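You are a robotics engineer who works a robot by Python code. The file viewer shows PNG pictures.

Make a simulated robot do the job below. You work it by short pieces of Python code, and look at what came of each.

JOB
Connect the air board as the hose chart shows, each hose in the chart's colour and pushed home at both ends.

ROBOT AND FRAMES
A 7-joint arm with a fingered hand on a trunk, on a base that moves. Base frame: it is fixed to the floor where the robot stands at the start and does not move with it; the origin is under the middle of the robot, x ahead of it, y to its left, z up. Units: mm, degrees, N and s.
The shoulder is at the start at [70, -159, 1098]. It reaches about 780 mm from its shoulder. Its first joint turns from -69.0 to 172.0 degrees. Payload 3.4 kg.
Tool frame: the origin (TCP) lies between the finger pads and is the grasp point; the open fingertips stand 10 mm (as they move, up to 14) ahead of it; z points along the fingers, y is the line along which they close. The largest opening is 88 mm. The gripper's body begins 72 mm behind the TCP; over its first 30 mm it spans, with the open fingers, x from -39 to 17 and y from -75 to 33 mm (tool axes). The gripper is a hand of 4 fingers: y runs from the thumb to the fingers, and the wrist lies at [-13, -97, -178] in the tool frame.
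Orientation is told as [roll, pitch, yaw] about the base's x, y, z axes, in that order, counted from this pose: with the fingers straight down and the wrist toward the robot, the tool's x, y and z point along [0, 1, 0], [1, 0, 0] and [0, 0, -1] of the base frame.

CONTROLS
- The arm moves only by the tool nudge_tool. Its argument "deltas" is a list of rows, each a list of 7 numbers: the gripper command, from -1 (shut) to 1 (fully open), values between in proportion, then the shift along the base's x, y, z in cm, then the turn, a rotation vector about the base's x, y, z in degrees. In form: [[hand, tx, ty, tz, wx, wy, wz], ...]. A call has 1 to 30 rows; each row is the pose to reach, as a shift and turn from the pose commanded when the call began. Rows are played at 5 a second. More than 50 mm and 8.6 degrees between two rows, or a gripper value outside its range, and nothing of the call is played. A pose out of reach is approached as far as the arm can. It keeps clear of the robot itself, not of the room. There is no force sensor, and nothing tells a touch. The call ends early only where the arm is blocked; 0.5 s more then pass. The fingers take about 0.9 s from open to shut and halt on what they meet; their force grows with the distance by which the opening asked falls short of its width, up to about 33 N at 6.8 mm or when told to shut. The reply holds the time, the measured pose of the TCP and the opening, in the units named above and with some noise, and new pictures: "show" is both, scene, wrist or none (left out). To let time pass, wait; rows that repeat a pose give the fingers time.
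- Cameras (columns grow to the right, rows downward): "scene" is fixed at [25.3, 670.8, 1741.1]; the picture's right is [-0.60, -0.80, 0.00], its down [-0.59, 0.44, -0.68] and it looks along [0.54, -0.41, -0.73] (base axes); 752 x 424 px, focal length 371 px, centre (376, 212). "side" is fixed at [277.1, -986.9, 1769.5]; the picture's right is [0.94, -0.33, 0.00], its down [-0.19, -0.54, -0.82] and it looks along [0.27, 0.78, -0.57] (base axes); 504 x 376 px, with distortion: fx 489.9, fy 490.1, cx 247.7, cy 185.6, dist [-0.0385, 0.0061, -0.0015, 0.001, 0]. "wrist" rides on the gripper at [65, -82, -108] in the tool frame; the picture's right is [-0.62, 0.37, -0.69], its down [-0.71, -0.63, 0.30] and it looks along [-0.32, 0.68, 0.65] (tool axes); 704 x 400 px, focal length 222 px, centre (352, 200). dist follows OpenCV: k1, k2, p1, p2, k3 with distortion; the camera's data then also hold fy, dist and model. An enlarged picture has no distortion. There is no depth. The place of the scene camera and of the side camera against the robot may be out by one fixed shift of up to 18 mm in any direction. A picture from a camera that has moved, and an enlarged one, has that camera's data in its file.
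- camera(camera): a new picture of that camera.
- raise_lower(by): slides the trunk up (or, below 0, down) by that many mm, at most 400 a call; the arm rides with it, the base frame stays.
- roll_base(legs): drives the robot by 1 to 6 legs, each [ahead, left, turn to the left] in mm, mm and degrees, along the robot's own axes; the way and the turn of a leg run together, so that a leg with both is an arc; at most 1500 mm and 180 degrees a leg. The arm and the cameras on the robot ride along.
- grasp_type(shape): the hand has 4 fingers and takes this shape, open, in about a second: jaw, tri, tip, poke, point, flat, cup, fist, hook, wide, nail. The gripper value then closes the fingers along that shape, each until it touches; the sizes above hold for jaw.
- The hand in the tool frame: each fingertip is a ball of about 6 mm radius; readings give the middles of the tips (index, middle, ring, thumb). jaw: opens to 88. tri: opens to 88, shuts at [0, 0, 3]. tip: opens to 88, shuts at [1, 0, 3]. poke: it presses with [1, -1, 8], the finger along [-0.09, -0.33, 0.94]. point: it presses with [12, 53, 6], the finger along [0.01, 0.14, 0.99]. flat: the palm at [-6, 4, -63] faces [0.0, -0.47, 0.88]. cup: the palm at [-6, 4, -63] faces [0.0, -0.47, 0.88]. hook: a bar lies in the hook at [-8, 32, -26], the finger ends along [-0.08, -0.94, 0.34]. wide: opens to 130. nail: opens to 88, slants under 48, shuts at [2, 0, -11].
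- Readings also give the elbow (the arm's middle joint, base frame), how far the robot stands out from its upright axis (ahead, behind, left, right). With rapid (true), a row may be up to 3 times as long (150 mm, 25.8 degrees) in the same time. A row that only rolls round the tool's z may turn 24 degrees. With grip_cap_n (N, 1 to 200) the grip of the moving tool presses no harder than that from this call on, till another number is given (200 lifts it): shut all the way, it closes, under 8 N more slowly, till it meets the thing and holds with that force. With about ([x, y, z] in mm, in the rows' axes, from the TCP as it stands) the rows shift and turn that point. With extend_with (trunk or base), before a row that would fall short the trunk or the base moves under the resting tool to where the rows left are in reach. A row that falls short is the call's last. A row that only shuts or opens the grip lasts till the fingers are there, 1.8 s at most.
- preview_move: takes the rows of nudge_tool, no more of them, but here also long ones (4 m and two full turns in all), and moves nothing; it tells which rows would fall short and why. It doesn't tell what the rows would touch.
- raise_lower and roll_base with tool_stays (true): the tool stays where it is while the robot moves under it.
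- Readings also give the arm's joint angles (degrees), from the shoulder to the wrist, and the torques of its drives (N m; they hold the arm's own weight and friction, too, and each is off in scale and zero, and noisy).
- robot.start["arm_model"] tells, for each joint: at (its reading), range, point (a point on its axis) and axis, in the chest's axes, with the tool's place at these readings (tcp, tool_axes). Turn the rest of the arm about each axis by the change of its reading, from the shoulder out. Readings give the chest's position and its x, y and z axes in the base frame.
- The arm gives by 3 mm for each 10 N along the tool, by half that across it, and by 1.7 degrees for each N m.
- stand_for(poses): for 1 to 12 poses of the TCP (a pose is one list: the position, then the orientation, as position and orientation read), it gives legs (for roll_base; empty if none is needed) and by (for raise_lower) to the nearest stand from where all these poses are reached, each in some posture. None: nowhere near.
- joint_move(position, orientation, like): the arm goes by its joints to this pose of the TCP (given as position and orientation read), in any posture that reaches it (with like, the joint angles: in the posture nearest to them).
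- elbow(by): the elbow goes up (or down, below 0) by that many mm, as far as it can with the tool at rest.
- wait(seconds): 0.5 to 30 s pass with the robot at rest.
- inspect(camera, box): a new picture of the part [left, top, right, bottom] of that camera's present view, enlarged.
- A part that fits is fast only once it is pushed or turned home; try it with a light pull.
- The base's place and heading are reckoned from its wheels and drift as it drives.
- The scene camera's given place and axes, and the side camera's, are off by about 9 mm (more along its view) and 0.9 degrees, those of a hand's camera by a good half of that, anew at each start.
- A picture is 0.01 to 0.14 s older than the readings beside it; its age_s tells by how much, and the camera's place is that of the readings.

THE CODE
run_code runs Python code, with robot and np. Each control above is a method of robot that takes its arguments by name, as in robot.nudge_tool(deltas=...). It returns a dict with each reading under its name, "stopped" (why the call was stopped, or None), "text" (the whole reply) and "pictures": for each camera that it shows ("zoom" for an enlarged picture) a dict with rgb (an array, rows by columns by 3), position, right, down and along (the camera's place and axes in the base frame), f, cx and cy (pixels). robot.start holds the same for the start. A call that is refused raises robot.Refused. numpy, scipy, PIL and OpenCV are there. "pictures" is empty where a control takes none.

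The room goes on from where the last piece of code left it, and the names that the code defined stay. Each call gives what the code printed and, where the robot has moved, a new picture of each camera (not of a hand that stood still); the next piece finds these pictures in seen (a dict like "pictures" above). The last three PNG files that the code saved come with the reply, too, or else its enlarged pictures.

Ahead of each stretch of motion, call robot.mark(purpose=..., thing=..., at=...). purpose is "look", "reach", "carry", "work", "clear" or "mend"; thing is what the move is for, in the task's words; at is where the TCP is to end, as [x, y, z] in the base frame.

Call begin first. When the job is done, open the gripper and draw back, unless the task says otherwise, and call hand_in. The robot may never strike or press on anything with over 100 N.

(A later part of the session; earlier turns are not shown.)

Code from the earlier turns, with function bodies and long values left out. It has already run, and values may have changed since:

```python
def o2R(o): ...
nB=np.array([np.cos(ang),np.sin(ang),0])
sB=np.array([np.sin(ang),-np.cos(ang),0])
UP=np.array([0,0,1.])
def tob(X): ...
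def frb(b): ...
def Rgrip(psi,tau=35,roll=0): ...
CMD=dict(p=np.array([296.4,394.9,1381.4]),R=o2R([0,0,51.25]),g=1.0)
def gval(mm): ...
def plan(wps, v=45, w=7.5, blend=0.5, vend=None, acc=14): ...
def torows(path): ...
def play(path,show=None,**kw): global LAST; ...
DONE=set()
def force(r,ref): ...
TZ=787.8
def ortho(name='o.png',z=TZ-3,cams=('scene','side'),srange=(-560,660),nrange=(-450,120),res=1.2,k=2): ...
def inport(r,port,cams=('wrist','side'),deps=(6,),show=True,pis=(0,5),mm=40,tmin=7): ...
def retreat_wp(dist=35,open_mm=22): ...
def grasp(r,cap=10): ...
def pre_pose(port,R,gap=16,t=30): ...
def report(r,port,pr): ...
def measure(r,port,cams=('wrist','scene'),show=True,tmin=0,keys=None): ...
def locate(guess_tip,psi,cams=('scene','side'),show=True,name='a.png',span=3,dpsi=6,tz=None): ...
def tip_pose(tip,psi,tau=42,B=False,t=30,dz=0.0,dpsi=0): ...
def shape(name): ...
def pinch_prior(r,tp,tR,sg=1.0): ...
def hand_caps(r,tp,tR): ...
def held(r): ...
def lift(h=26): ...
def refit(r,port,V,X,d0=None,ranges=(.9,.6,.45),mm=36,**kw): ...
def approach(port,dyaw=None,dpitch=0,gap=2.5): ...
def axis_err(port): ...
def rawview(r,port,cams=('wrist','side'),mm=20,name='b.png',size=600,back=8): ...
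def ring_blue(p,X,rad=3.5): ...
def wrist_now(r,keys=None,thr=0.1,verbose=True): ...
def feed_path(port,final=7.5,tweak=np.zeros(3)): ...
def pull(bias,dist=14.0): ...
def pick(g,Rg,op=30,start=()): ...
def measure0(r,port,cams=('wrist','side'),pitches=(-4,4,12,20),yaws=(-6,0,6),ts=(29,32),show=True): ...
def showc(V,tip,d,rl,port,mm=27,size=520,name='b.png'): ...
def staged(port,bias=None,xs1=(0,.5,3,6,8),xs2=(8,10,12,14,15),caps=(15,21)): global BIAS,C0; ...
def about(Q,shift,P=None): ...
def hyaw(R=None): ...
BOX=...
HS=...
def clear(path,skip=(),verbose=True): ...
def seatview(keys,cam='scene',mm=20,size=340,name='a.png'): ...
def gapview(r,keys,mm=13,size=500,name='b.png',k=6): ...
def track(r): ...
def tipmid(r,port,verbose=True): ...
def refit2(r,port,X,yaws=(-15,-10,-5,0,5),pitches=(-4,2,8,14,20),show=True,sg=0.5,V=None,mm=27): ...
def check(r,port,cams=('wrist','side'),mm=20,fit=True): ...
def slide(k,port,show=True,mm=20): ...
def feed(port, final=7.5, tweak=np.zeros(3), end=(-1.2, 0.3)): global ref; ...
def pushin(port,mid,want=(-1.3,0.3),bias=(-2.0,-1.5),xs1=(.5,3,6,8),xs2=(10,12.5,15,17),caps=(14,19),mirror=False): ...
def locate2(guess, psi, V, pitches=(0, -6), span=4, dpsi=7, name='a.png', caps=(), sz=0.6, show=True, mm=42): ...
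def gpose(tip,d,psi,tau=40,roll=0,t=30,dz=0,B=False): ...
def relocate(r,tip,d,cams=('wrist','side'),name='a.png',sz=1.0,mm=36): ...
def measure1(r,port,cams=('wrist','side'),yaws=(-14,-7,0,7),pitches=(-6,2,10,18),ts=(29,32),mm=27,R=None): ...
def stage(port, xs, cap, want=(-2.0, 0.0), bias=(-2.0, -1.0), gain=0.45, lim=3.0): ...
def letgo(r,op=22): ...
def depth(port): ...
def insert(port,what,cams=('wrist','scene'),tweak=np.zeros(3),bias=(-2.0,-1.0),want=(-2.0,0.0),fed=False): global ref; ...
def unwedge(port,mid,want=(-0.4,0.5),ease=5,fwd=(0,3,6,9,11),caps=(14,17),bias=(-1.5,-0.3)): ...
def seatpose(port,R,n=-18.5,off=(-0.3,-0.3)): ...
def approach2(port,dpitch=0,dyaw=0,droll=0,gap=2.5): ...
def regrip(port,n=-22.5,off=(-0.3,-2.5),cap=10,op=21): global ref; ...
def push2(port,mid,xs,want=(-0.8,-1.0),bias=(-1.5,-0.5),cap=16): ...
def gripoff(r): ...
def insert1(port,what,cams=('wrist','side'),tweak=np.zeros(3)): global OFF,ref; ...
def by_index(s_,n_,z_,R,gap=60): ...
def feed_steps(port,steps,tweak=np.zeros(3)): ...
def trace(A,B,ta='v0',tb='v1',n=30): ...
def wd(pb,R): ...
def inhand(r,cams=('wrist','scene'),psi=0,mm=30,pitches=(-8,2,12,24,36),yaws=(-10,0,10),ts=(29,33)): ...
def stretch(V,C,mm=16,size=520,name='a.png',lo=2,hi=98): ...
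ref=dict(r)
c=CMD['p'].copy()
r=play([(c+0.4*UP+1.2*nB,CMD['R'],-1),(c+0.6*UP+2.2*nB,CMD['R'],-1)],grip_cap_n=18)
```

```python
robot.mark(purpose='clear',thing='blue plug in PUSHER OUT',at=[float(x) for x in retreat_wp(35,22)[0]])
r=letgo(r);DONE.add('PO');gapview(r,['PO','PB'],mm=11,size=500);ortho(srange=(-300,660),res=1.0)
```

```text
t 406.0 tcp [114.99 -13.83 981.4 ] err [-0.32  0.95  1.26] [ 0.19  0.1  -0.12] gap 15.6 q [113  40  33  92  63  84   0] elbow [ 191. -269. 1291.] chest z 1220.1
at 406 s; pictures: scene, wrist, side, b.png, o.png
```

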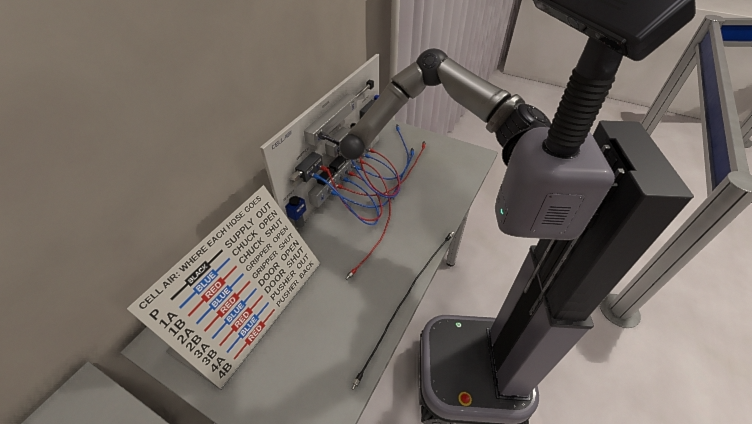

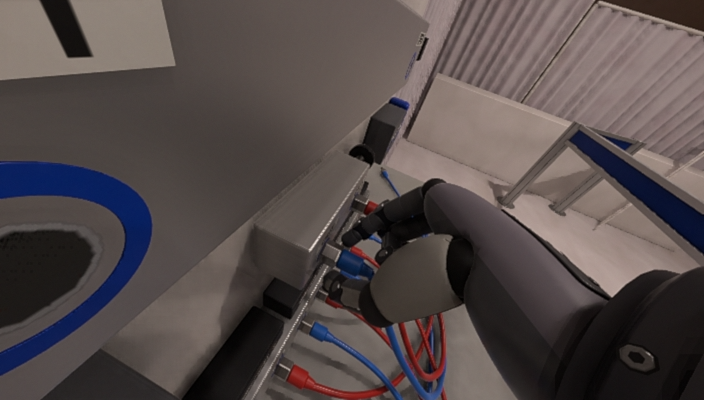

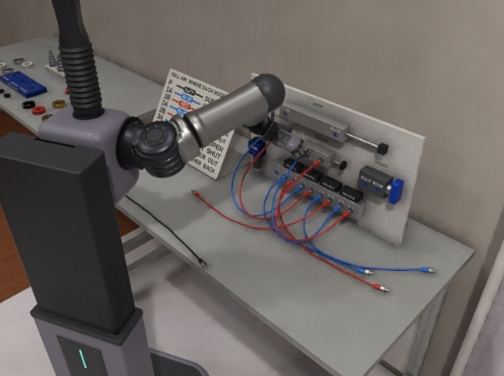

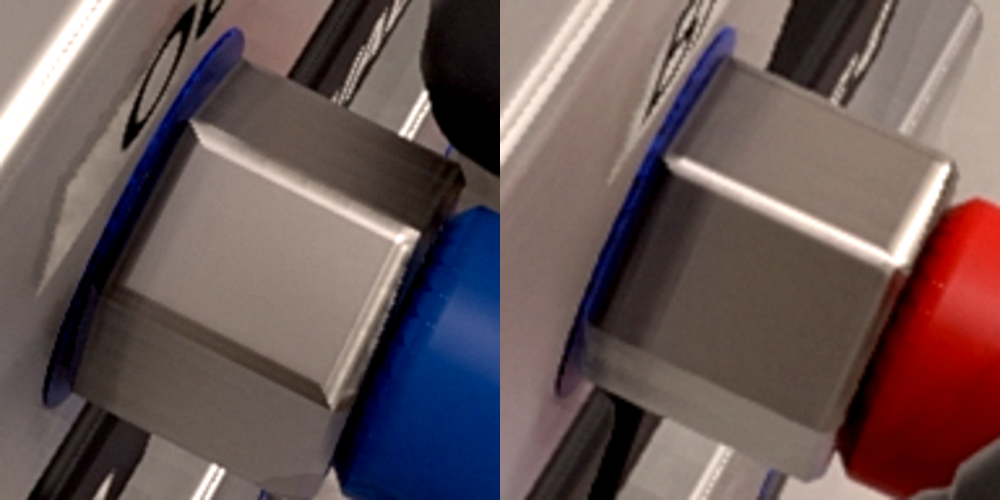

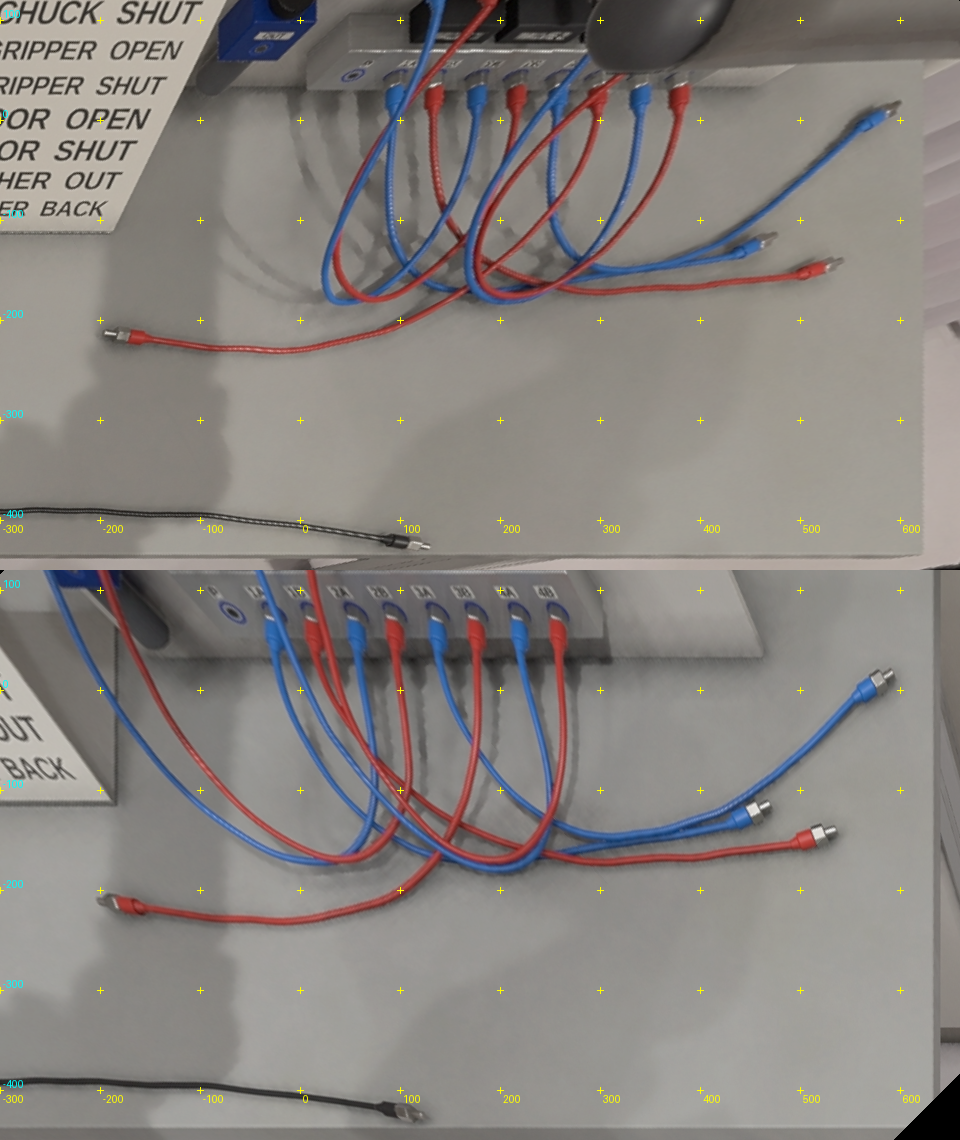

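```python
print(BOX);print(HS)
tipR,dR=locate(frb([537,-140,TZ]),-78,span=4)
psiR=np.degrees(np.arctan2(-(dR@sB),dR@nB));print(psiR)
for psi in (-78,-70,-62,-55):
  for tau,roll in ((33,0),(35,0),(35,4)):
    g,Rg=gpose(tipR,dR,psi,tau,roll,32.5,-1.3);print(psi,tau,roll,end=' ');clear([(g,Rg,0)])
```

```text
{'board': ([-158, 36, 781], [462, 60, 1150]), 'man': ([-28, 0, 828], [335, 36, 908]), 'grip': ([-62, 0, 972], [27, 36, 1016]), 'push': ([90, 0, 960], [202, 36, 1002]), 'chuck': ([313, 0, 935], [440, 36, 1003]), 'door': ([1, 0, 1060], [385, 36, 1107]), 'sup': ([-138, 0, 862], [-84, 36, 935]), 'rod': ([200, 8, 968], [262, 30, 992])}
[('cam', array([  72.03,  -95.92, -126.24]), 17), ('wrist', [-13, -97, -178], 40), ('w2', [-13, -70, -142], 38), ('palm', [-10, -35, -100], 27), ('palm2', [-10, 0, -80], 27), ('kn1', [-8, 3, -32], 11), ('kn2', [-9, 20, -30], 10), ('kn3', [-9, 24, -48], 11), ('kn4', [-10, 27, -66], 12), ('kn5', [-24, 8, -35], 13), ('kn6', [-27, 22, -48], 12), ('th', [0, -33, -42], 12), ('th2', [0, -35, -75], 16), ('ix', [6, 24, -31], 9), ('ix2', [9.5, 25.7, -67], 11), ('camarm', [40, -90, -140], 14)]
plug tip [ 537.56 -141.18  787.09] yaw -71.0 pitch 0.1 roll -0 inliers [35, 72] of [48, 72]
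plug tip [ 537.54 -141.13  787.05] yaw -70.9 pitch 0.0 roll 0 inliers [33, 72] of [48, 72]
-71.00050983670647
-78 33 0 clear [('table', (np.float64(10.0), 'kn5', 0)), ('chuck', (np.float64(41.0), 'wrist', 0)), ('man', (np.float64(54.6), 'wrist', 0)), ('plug4B', (np.float64(66.5), 'wrist', 0))]
-78 35 0 clear [('table', (np.float64(8.5), 'kn5', 0)), ('chuck', (np.float64(42.3), 'wrist', 0)), ('man', (np.float64(52.5), 'wrist', 0)), ('plug4B', (np.float64(61.0), 'wrist', 0))]
-78 35 4 clear [('table', (np.float64(7.9), 'kn5', 0)), ('chuck', (np.float64(51.7), 'wrist', 0)), ('man', (np.float64(63.4), 'wrist', 0)), ('plug4B', (np.float64(70.2), 'wrist', 0))]
-70 33 0 clear [('table', (np.float64(10.0), 'kn5', 0)), ('chuck', (np.float64(53.6), 'cam', 0)), ('man', (np.float64(67.6), 'wrist', 0)), ('plug4B', (np.float64(68.3), 'wrist', 0))]
-70 35 0 clear [('table', (np.float64(8.5), 'kn5', 0)), ('chuck', (np.float64(53.8), 'cam', 0)), ('plug4B', (np.float64(63.9), 'wrist', 0)), ('man', (np.float64(67.1), 'wrist', 0))]
-70 35 4 clear [('table', (np.float64(7.9), 'kn5', 0)), ('chuck', (np.float64(64.2), 'cam', 0)), ('plug4B', (np.float64(74.8), 'wrist', 0)), ('man', (np.float64(78.1), 'wrist', 0))]
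-62 33 0 clear [('table', (np.float64(10.0), 'kn5', 0)), ('chuck', (np.float64(57.2), 'cam', 0)), ('plug4B', (np.float64(75.5), 'wrist', 0)), ('man', (np.float64(84.3), 'wrist', 0))]
-62 35 0 clear [('table', (np.float64(8.5), 'kn5', 0)), ('chuck', (np.float64(58.9), 'cam', 0)), ('plug4B', (np.float64(72.4), 'wrist', 0)), ('man', (np.float64(85.0), 'wrist', 0))]
-62 35 4 clear [('table', (np.float64(7.9), 'kn5', 0)), ('chuck', (np.float64(68.7), 'cam', 0)), ('plug4B', (np.float64(84.1), 'wrist', 0)), ('man', (np.float64(95.5), 'wrist', 0))]
-55 33 0 clear [('table', (np.float64(10.0), 'kn5', 0)), ('chuck', (np.float64(63.3), 'cam', 0)), ('plug4B', (np.float64(85.5), 'wrist', 0)), ('board', (np.float64(99.2), 'cam', 0))]
-55 35 0 clear [('table', (np.float64(8.5), 'kn5', 0)), ('chuck', (np.float64(66.2), 'cam', 0)), ('plug4B', (np.float64(83.5), 'wrist', 0)), ('plug4A', (np.float64(102.0), 'wrist', 0))]
-55 35 4 clear [('table', (np.float64(7.9), 'kn5', 0)), ('chuck', (np.float64(74.9), 'cam', 0)), ('plug4B', (np.float64(95.3), 'wrist', 0)), ('board', (np.float64(110.7), 'cam', 0))]
at 406 s; pictures: a.png
```

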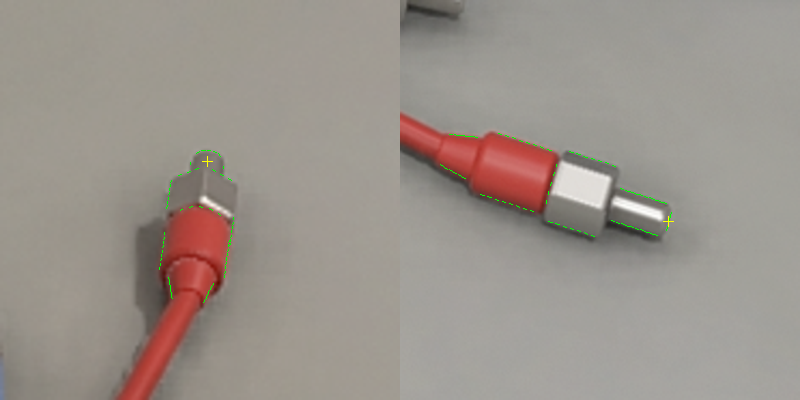

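```python
g,Rg=gpose(tipR,dR,-69,35,-1.5,32.5,-0.6)
st=[retreat_wp(40,22),(frb([270,-135,1005]),Rgrip(-18,35,-5),gval(24),45),(frb([470,-160,885]),Rgrip(-60,35,-2),gval(24),45),(g+36*UP,Rg,gval(24),35)]
path=plan(st+[(g+12*UP,Rg,gval(24),20),(g-0.5*UP,Rg,gval(24),10)]);clear(path,skip=('PO',));clear(path[4:]);print(tob(g));rr=robot.preview_move(deltas=torows(path));print(len(path),rr['text'])
```

```text
clear [('table', (np.float64(9.0), 'kn5', 18)), ('door', (np.float64(18.3), 'cam', 0)), ('push', (np.float64(25.4), 'ix', 0)), ('plugPB', (np.float64(35.2), 'kn2', 0))]
clear [('table', (np.float64(9.0), 'kn5', 14)), ('chuck', (np.float64(50.4), 'cam', 12)), ('plug4B', (np.float64(60.7), 'wrist', 14)), ('plugPB', (np.float64(65.0), 'kn1', 0))]
[ 504.8  -153.55  788.35]
19 every row is in reach
fingertips at the last pose, as now bent (base frame): [[915.0, -229.0, 785.0], [905.0, -189.0, 822.0], [896.0, -178.0, 818.0], [937.0, -202.0, 784.0]]
at 406 s; pictures: scene, wrist, side
```

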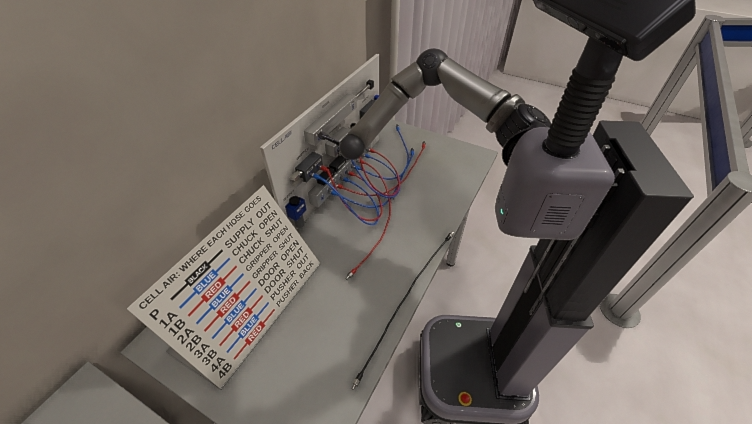

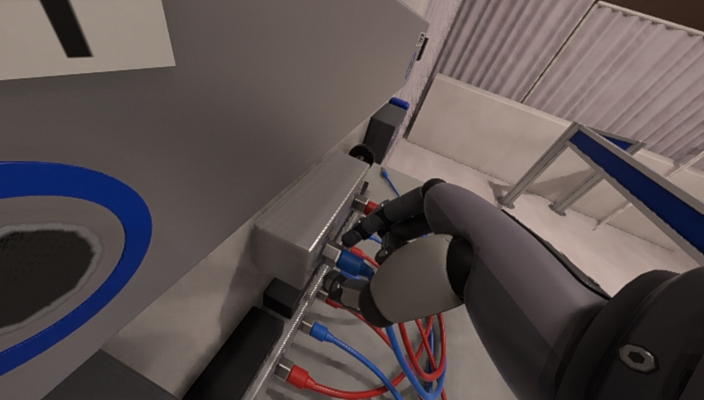

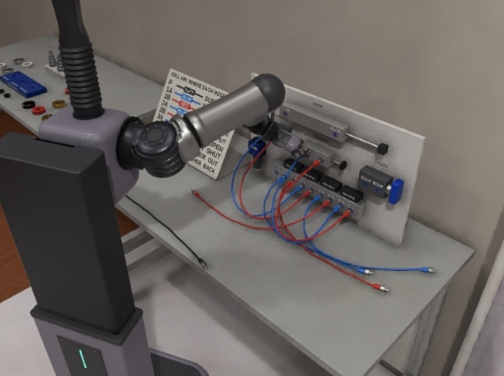

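```python
st[0]=retreat_wp(50,22)
path=plan(st+[(g+12*UP,Rg,gval(24),20),(g-0.5*UP,Rg,gval(24),10)]);print([np.round(tob(p)) for p,_,_ in path[:5]])
robot.mark(purpose='reach',thing='red hose from 1B, free plug',at=[float(x) for x in g])
r,ok=pick(g,Rg,op=24,start=st)
def tipsb(r):
    R_=o2R(r['orientation']);f=np.array(r['position'])+np.array(r['fingertips'])@R_.T;print('index',tob(f[0]),'thumb',tob(f[3]))
print(ok);tipsb(r)
```

```text
[array([115., -19., 985.]), array([115., -29., 997.]), array([ 120.,  -43., 1009.]), array([ 139.,  -60., 1014.]), array([ 173.,  -80., 1013.])]
t 410.5 tcp [ 503.16 -153.51  788.5 ] err [-1.64  0.04  0.65] [ 0.15 -0.28 -0.04] gap 24.5 q [ 57  51  36  21 113  69  -5] elbow [ 253. -312. 1096.] chest z 1218.4
t 411.8 tcp [ 504.52 -156.19  790.5 ] err [-0.28 -2.63  2.65] [-0.13 -0.29 -0.13] gap 4.2 q [ 57  51  36  21 113  69  -5] elbow [ 254. -313. 1100.] chest z 1220.5
[[1.1, 9.2, 4.7], [-6.8, -3.8, -40.0], [-22.1, -5.8, -46.6], [2.6, -13.1, 2.9]]
True
index [ 511.2  -163.57  787.53] thumb [ 503.41 -142.62  789.32]
at 412 s; pictures: scene, wrist, side
```

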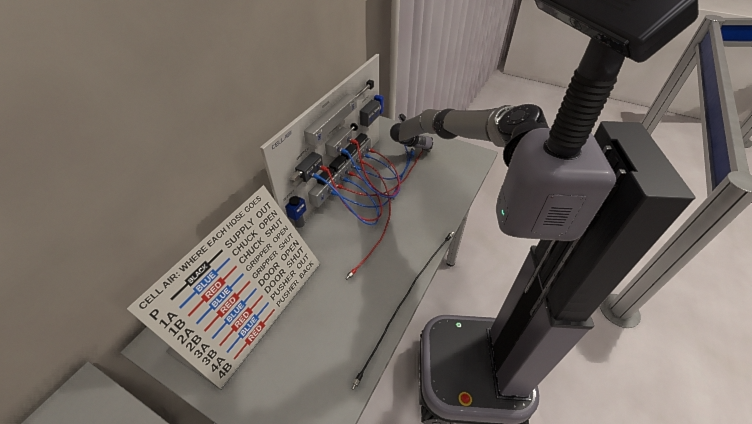

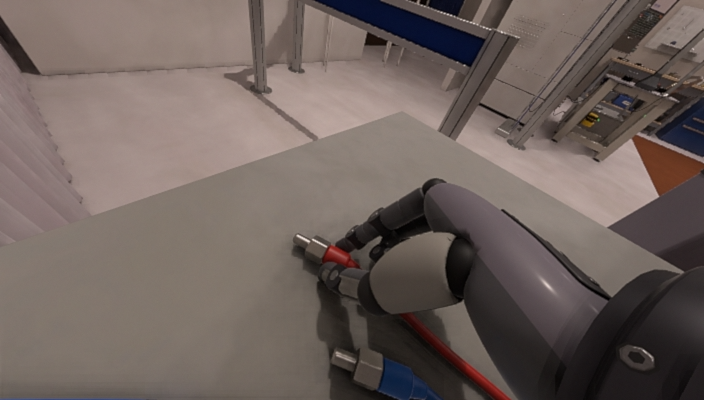

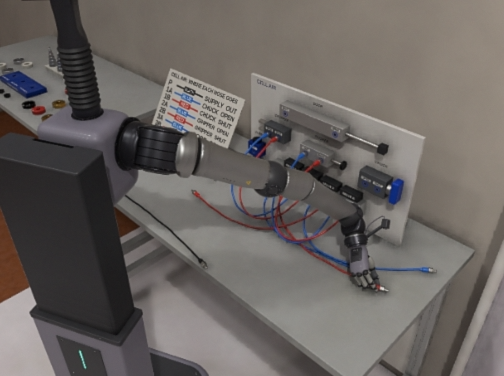

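```python
robot.mark(purpose='carry',thing='red hose to CHUCK SHUT',at=[float(x) for x in pre_pose('CS',Rgrip(0,34,-7),18,32)])
r=play(plan([(CMD['p']+30*UP-5*sB-2*nB,CMD['R'],-1)],v=12));print(r['fingertips'][0],r['fingertips'][3],held(r))
tip,d=inhand(r,cams=('wrist','side'),psi=-69)
```

```text
t 413.1 tcp [ 499.28 -155.29  817.2 ] err [-0.52  0.27 -0.65] [0.14 0.01 0.16] gap 7.5 q [ 74  59  29  42 103  70   4] elbow [ 275. -301. 1154.] chest z 1218.3
[1.1, 9.2, 4.7] [0.2, -12.7, 2.2] True
ports [] corr [0. 0. 0.] res -1.0
plug tip [ 530.38 -140.74  814.14] yaw -69.2 pitch -2.9 roll 59 inliers [65, 12] of [65, 16]
plug tip [ 531.15 -141.22  812.84] yaw -70.0 pitch -4.4 roll 1 inliers [57, 20] of [58, 26]
axis - tip middle lat,z -0.8 1.3 t 31.1
at 413 s; pictures: scene, wrist, side, a.png
```

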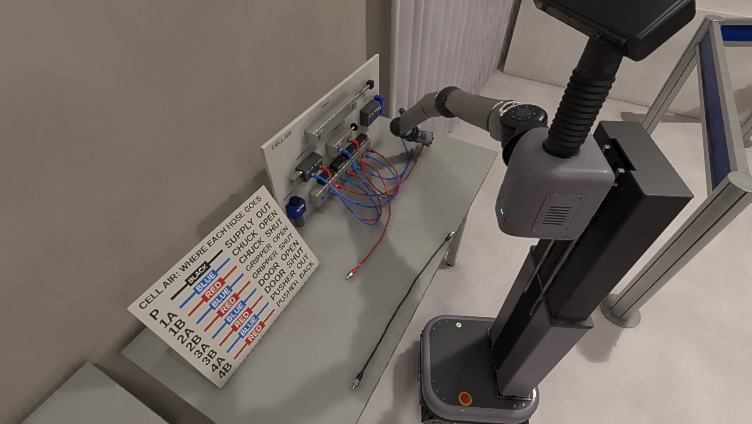

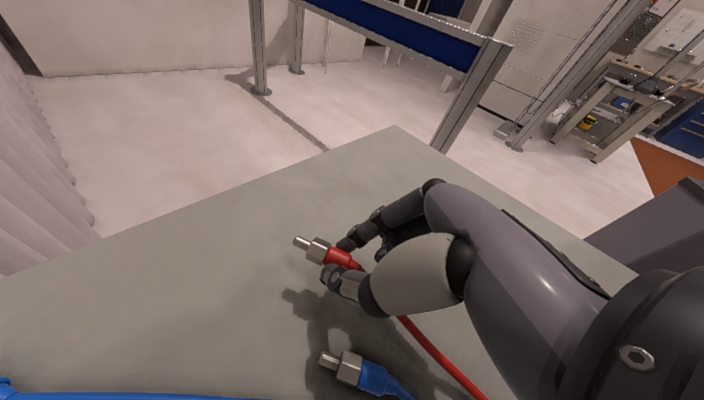

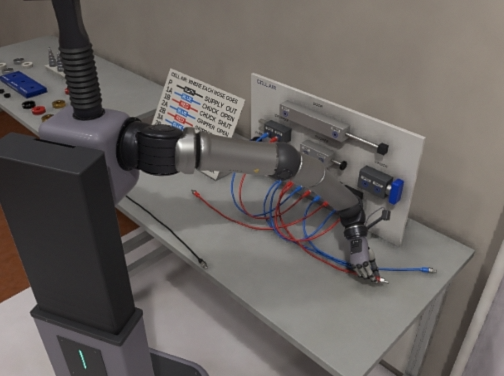

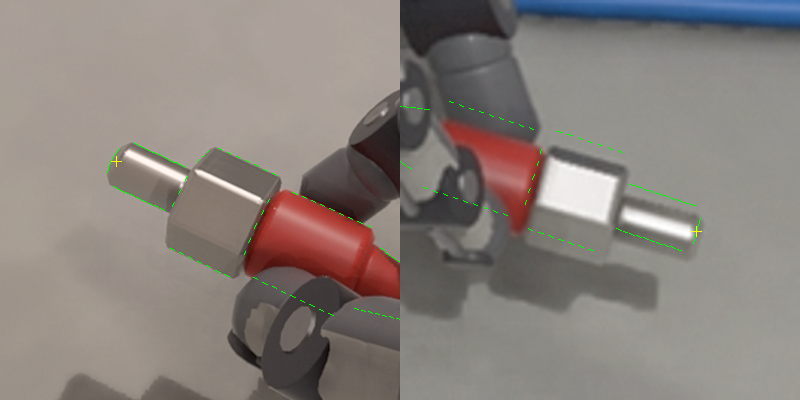

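```python
Rp=Rgrip(0,35,-7);pp=pre_pose('CS',Rp,18,31.5)
w=[(frb([435,-165,885]),Rgrip(-38,35,-4),-1),(frb([382,-110,960]),Rgrip(-4,35,-7),-1),(pp,Rp,-1,18)]
path=plan(w,v=26,w=6.5);print([round(wd(tob(p),R)) for p,R,_ in path]);clear(path);rr=robot.preview_move(deltas=torows(path));print(len(path),rr['text'])
```

```text
[529, 508, 482, 458, 436, 416, 400, 386, 376, 367, 363, 365, 373, 385, 395, 399]
clear [('table', (np.float64(43.2), 'kn5', 0)), ('door', (np.float64(48.8), 'cam', 15)), ('chuck', (np.float64(52.4), 'cam', 0)), ('man', (np.float64(79.4), 'wrist', 0))]
16 every row is in reach
fingertips at the last pose, as now bent (base frame): [[969.0, -64.0, 969.0], [930.0, -66.0, 1004.0], [915.0, -70.0, 1001.0], [957.0, -45.0, 967.0]]
at 413 s; pictures: scene, wrist, side
```

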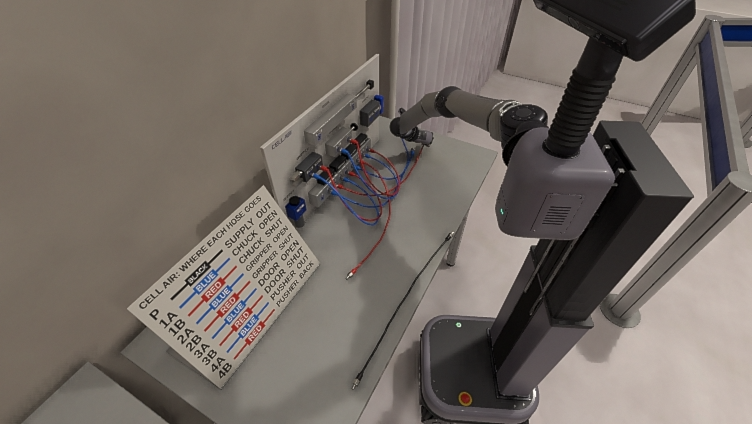

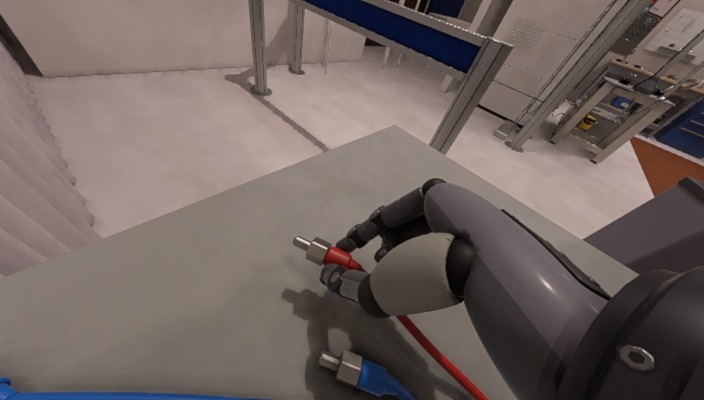

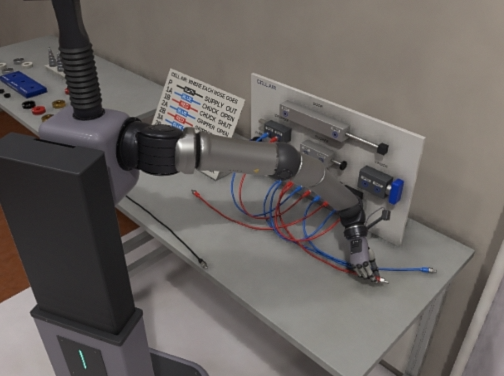

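```python
r=play(path,grip_cap_n=10);print(r['fingertips'][0],r['fingertips'][3],held(r))
measure1(r,'CS',cams=('wrist','scene','side'));o=gripoff(r)
```

```text
t 417.0 tcp [379.65 -53.58 970.1 ] err [ 0.61 -1.14 -0.79] [-0.09  0.18 -0.06] gap 7.3 q [149  58 -22 100  46  55   0] elbow [ 307. -346. 1322.] chest z 1218.5
[1.1, 9.2, 4.7] [2.3, -11.8, 1.5] True
ports [('CS', 0.45), ('CO', 0.48)] corr [ 0.11 -0.62  0.07] res 0.1
plug tip [379.8  -18.43 967.6 ] yaw -3.1 pitch -1.9 roll -6 inliers [62, 30, 0] of [63, 36, 0]
plug tip [379.77 -18.42 967.61] yaw -3.1 pitch -1.8 roll -6 inliers [62, 30, 0] of [63, 38, 0]
t 31.9 off [ 0.7   0.4  -0.96] radial-10.8 [-0.65  0.2  -0.45] tau 35.0 | tip - port (s,n,z) [  2.94 -18.43  -0.55]
axis - fingertip middle (s,z) [-0.82  0.18] t 31.6
at 417 s; pictures: scene, wrist, side, b.png
```

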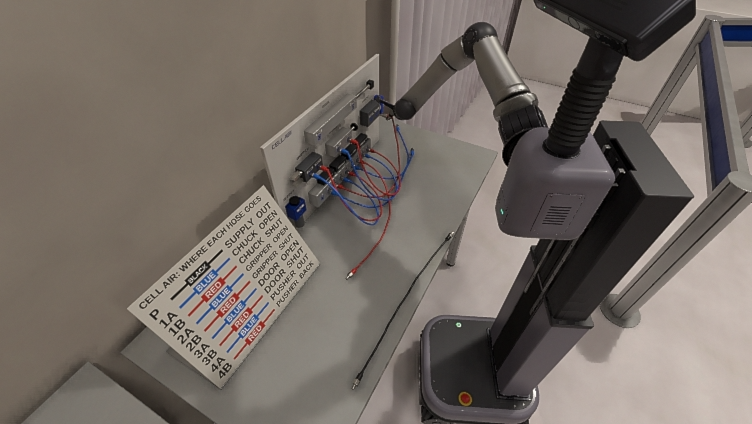

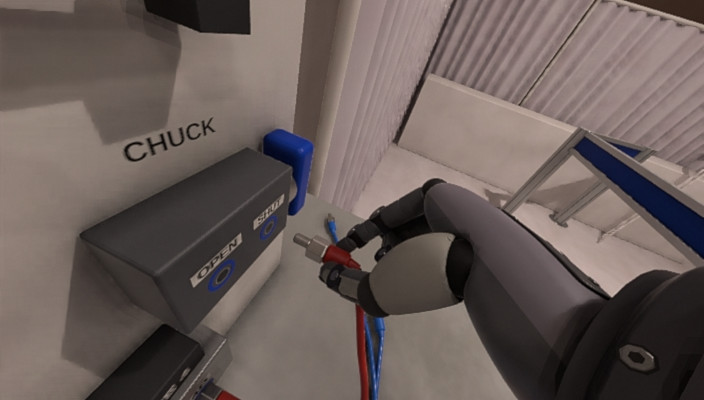

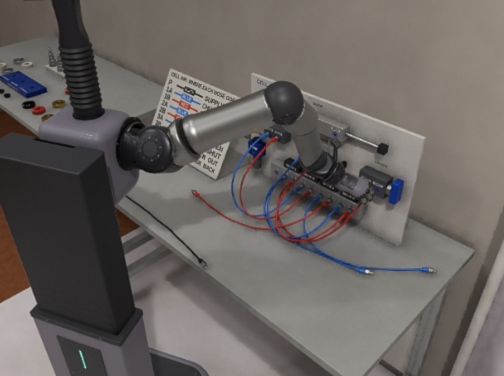

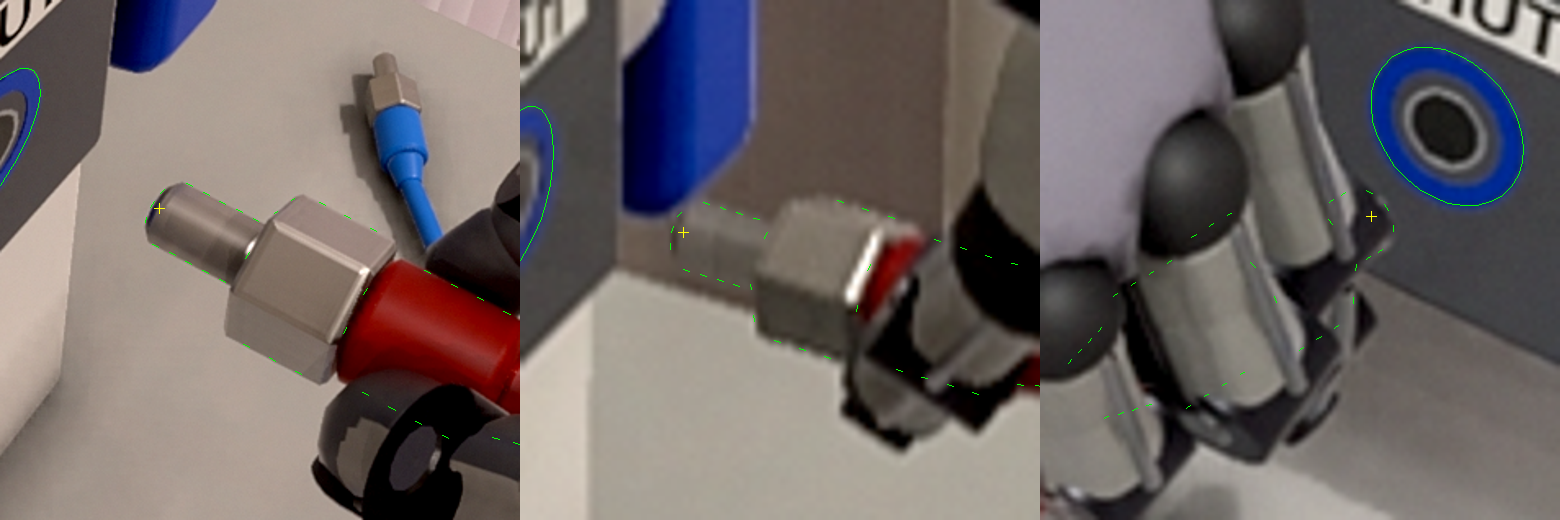

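```python
robot.mark(purpose='work',thing='push red plug into CHUCK SHUT',at=[float(x) for x in pre_pose('CS',CMD['R'],-12,32)])
r=approach2('CS',dpitch=0,dyaw=0.5);check(r,'CS',cams=('wrist','scene','side'))
```

```text
clear [('door', (np.float64(17.9), 'cam', 4)), ('chuck', (np.float64(24.2), 'ix', 4)), ('board', (np.float64(53.9), 'cam', 4)), ('rod', (np.float64(82.4), 'th', 4))]
t 418.1 tcp [376.98 -37.46 971.3 ] err [ 0.69 -0.95 -0.22] [-0.04  0.09  0.05] gap 7.3 q [146  58 -18  97  48  54  -2] elbow [ 303. -337. 1317.] chest z 1218.5
tracked [-1.05 -2.92 -0.23] [-0.92 -0.32]
plug tip [376.31  -3.18 967.25] yaw -3.8 pitch -3.6 roll -7 inliers [59, 30, 0] of [62, 32, 0]
plug tip [375.77  -2.7  967.95] yaw -1.8 pitch -0.9 roll -7 inliers [59, 29, 0] of [62, 32, 0]
fitted  [-0.55 -3.18 -0.89] [-0.33 -1.09]
at 418 s; pictures: scene, wrist, side, b.png
```

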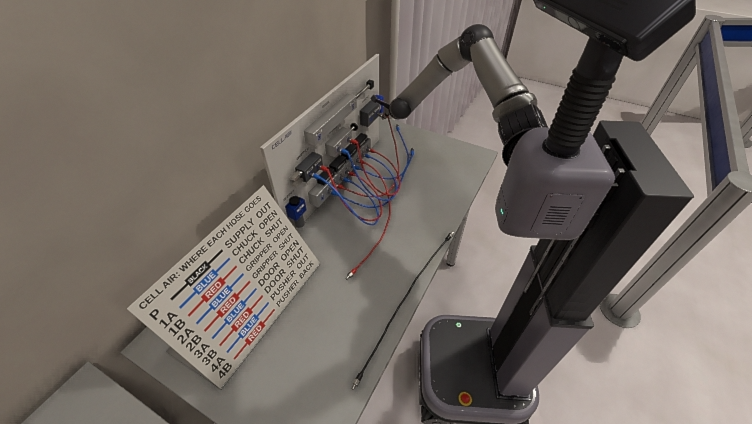

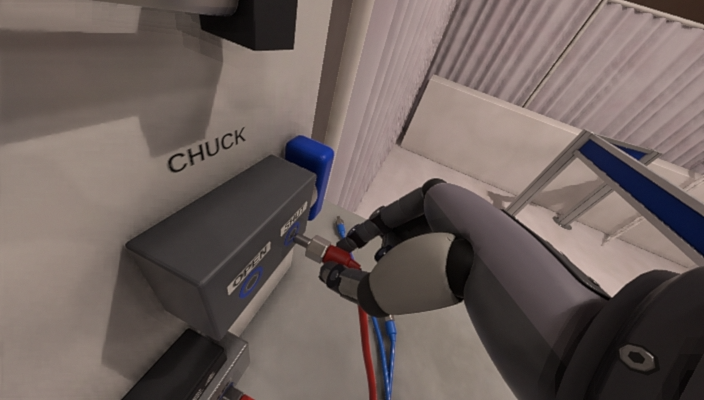

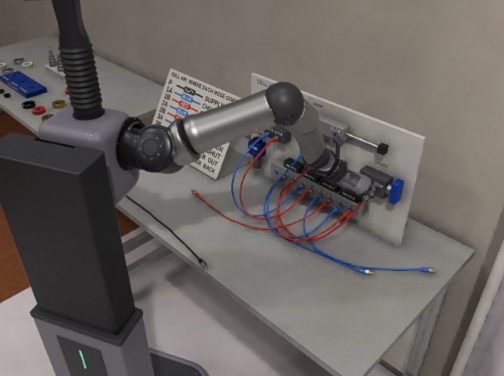

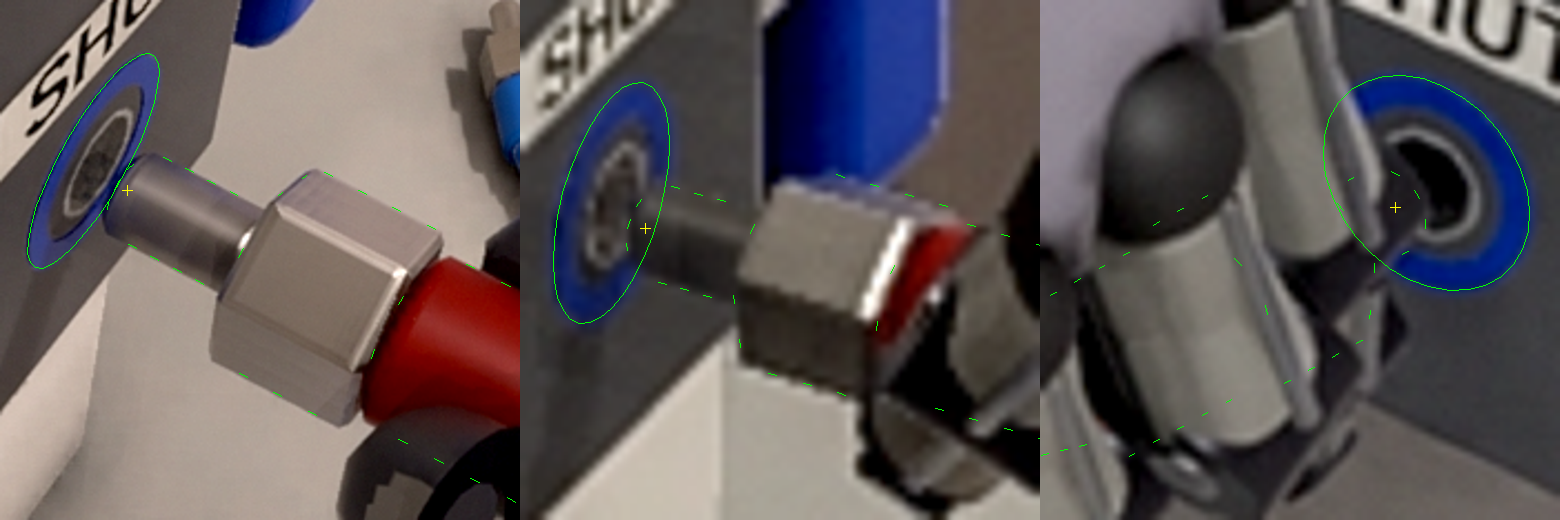

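```python
ref=dict(r);r=play(feed_path('CS',tweak=0.25*sB-0.3*UP));print('F',force(r,ref));inport(r,'CS',cams=('wrist','scene'),deps=(1,3,6),pis=(-2,3),tmin=4,mm=26);mid=tipmid(r,'CS')
```

```text
t 419.7 tcp [380.54 -29.29 969.8 ] err [ 1.35 -3.33 -0.35] [ 0.   -0.   -0.04] gap 7.4 q [143  58 -16  94  49  53  -4] elbow [ 299. -336. 1315.] chest z 1218.8
F [ 0.14  4.5  -0.1 ]
ports [('CS', 0.29), ('CO', 0.44)] corr [-0.38 -0.6   0.1 ] res 0.3
plug tip [376.06   3.77 969.  ] yaw 6.1 pitch 3.8 roll -11 inliers [52, 29] of [54, 35]
plug tip [376.02   3.75 969.05] yaw 6.2 pitch 3.9 roll 49 inliers [53, 28] of [55, 33]
tips rel port [ 13.25 -25.85  -0.63] [ -7.79 -28.5   -1.41] tool err [ 1.42 -3.56 -0.56]
index [ 13.25 -25.85  -0.63] thumb [ -7.79 -28.5   -1.41] mid [  2.73 -27.18  -1.02]
at 420 s; pictures: scene, wrist, side, b.png
```

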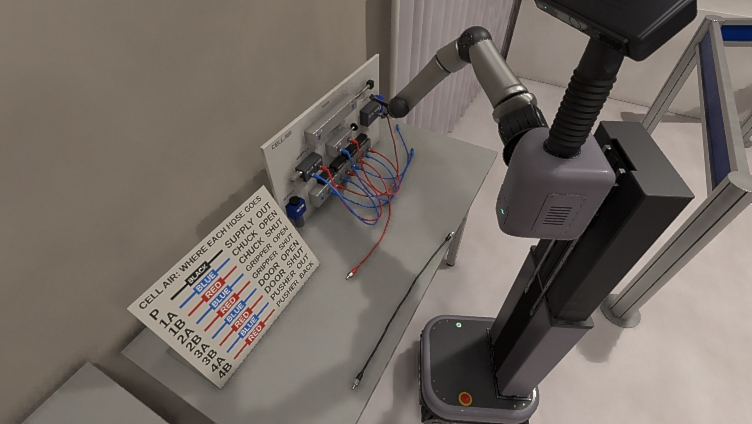

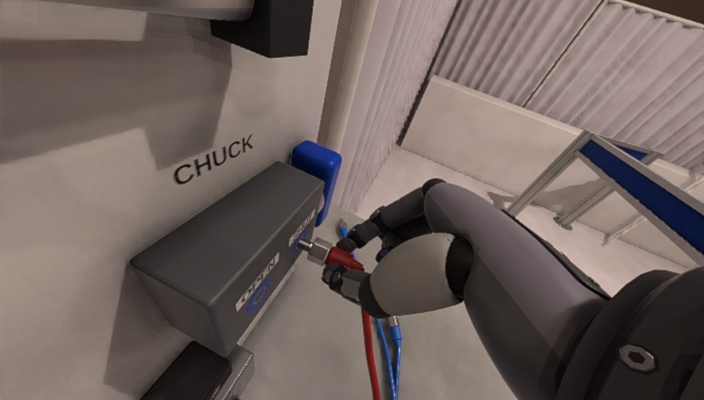

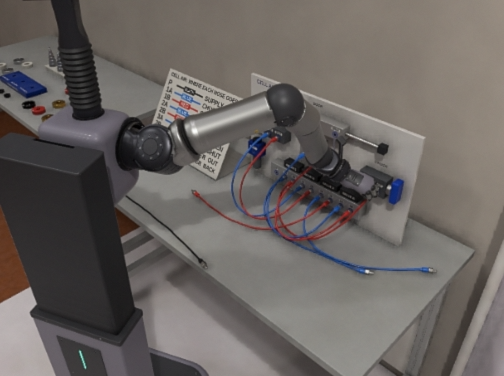

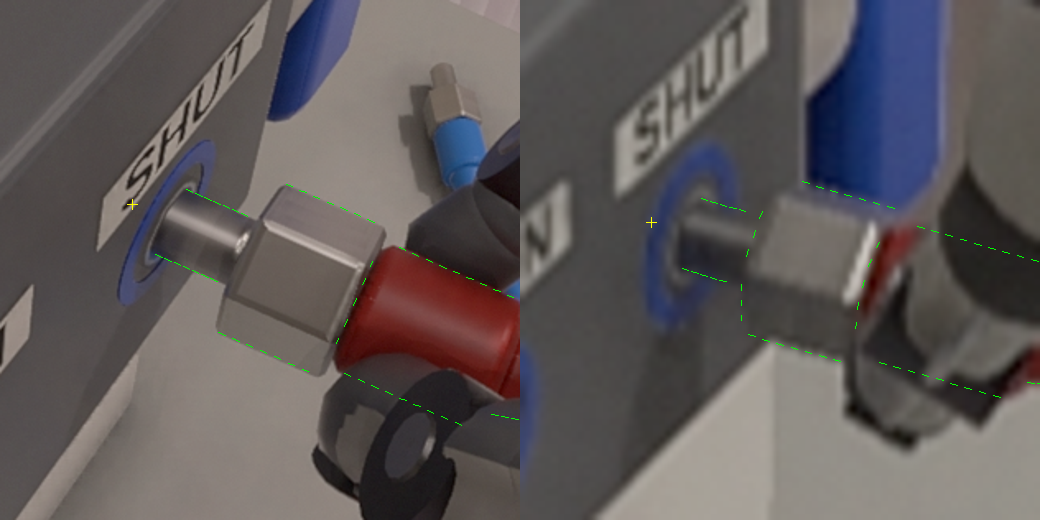

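```python
def push3(port,mid,xs,want=(-0.5,0),bias=(-1.5,-1.0),cap=13,lim=4):
    c=CMD['p'].copy();c0=np.clip(want[0]-mid[0],-lim,lim)*sB+np.clip(want[1]-mid[2],-lim,lim)*UP;b=bias[0]*sB+bias[1]*UP
    r=play([(c+x*nB+c0*min(1,.7+.3*i)+b*max(x,0)/15,CMD['R'],-1) for i,x in enumerate(xs)],grip_cap_n=cap);print('F',force(r,ref),r['fingertips'][0],r['fingertips'][3]);return r,tipmid(r,port)
r,mid=push3('CS',mid,(0,2,4.5,7),want=(-0.6,-0.2),bias=(-2,-1.2),cap=13)
inport(r,'CS',cams=('wrist','scene'),deps=(5,8),pis=(-2,3),tmin=7,mm=26)
```

```text
t 420.9 tcp [376.52 -24.31 968.7 ] err [ 1.59 -5.35 -1.71] [-0.09  0.18 -0.36] gap 6.4 q [141  58 -13  92  50  53  -4] elbow [ 298. -329. 1315.] chest z 1219.0
F [-1.78  9.55  0.16] [-0.6, 9.7, 4.6] [0.3, -10.8, 2.7]
index [ 10.4  -23.38  -1.38] thumb [-10.2  -23.8   -1.81] mid [  0.1  -23.59  -1.59]
ports [('CS', 0.21), ('CO', 0.42)] corr [ 0.27 -1.   -0.09] res 0.4
plug tip [376.62   6.76 968.23] yaw -1.8 pitch 0.1 roll -11 inliers [45, 19] of [46, 23]
plug tip [376.59   6.82 968.23] yaw -1.7 pitch 0.0 roll -10 inliers [43, 18] of [46, 21]
tips rel port [ 10.41 -23.37  -1.43] [-10.19 -23.8   -1.87] tool err [ 2.22 -6.58 -0.78]
at 421 s; pictures: scene, wrist, side, b.png
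```

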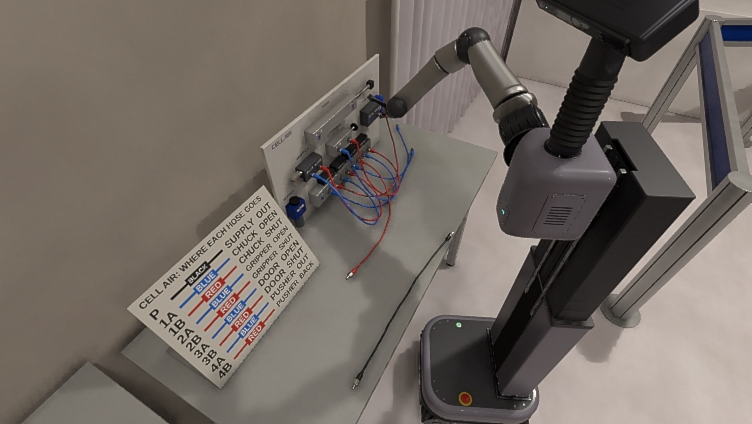

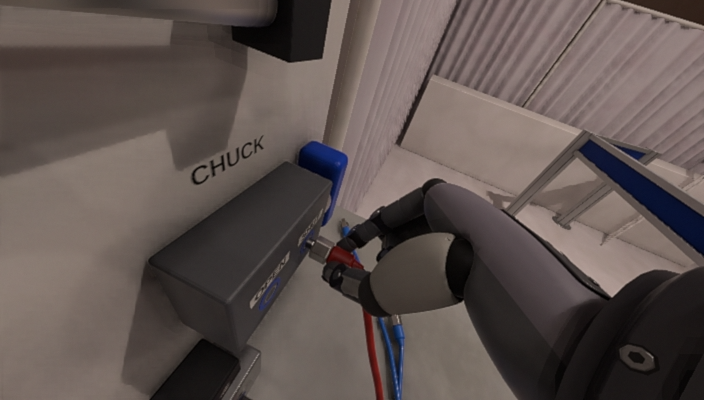

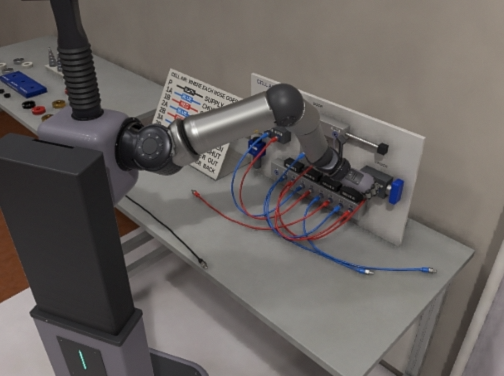

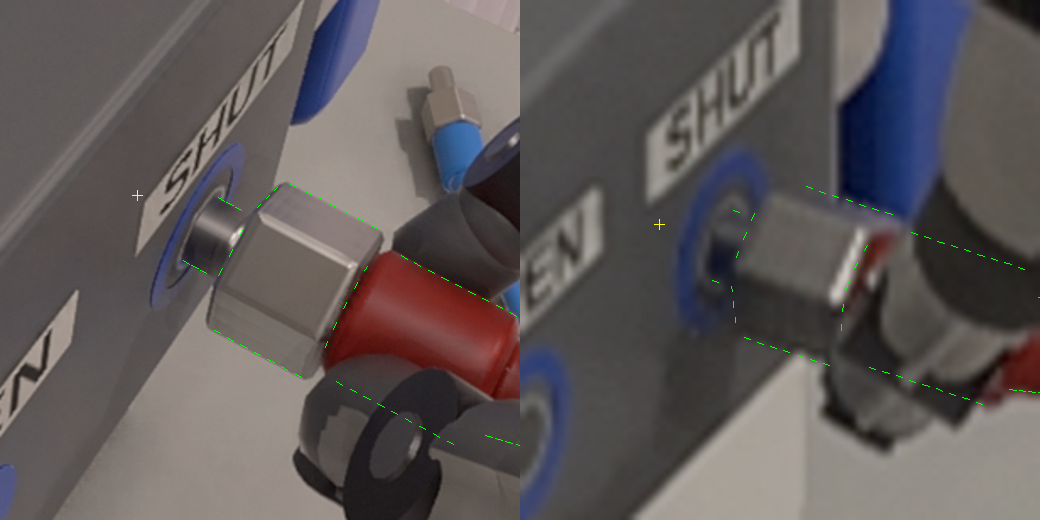

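```python
r,mid=push3('CS',mid,(2,5,7.5,9.5,11),want=(0.0,-1.2),bias=(-2.0,-0.6),cap=16);gapview(r,['CS'],mm=11,size=600)
```

```text
t 422.5 tcp [376.07 -17.74 971.7 ] err [ 2.7  -9.78  1.34] [-0.09  0.4  -0.39] gap 5.4 q [138  57 -11  90  52  52  -6] elbow [ 293. -324. 1311.] chest z 1218.7
F [-1.53 18.39 -2.2 ] [-0.2, 9.0, 3.8] [-0.7, -10.3, 2.0]
index [  9.   -16.05   0.05] thumb [-10.3  -17.53  -1.09] mid [ -0.65 -16.79  -0.52]
at 422 s; pictures: scene, wrist, side, b.png
```

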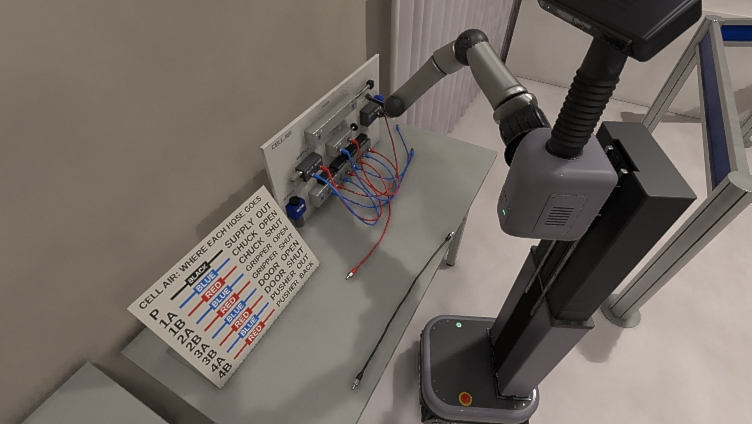

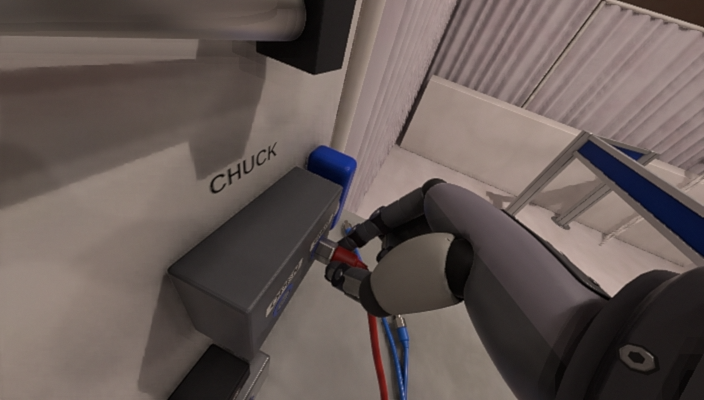

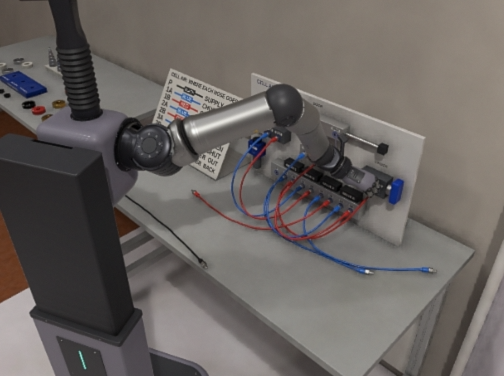

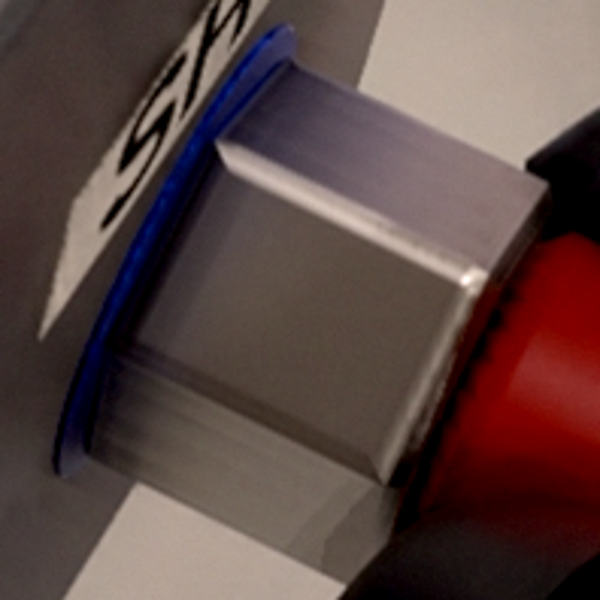

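```python
robot.mark(purpose='clear',thing='red plug in CHUCK SHUT',at=[float(x) for x in retreat_wp(45,22)[0]])
r=letgo(r);DONE.add('CS');gapview(r,['CS'],mm=11,size=500);ortho(srange=(100,660),nrange=(-280,120),res=0.6)
```

```text
t 423.4 tcp [375.72 -18.46 971.1 ] err [-0.49 -0.23 -0.67] [ 0.   -0.    0.16] gap 16.1 q [141  57 -13  92  50  53  -5] elbow [ 298. -330. 1312.] chest z 1218.4
at 423 s; pictures: scene, wrist, side, b.png, o.png
```

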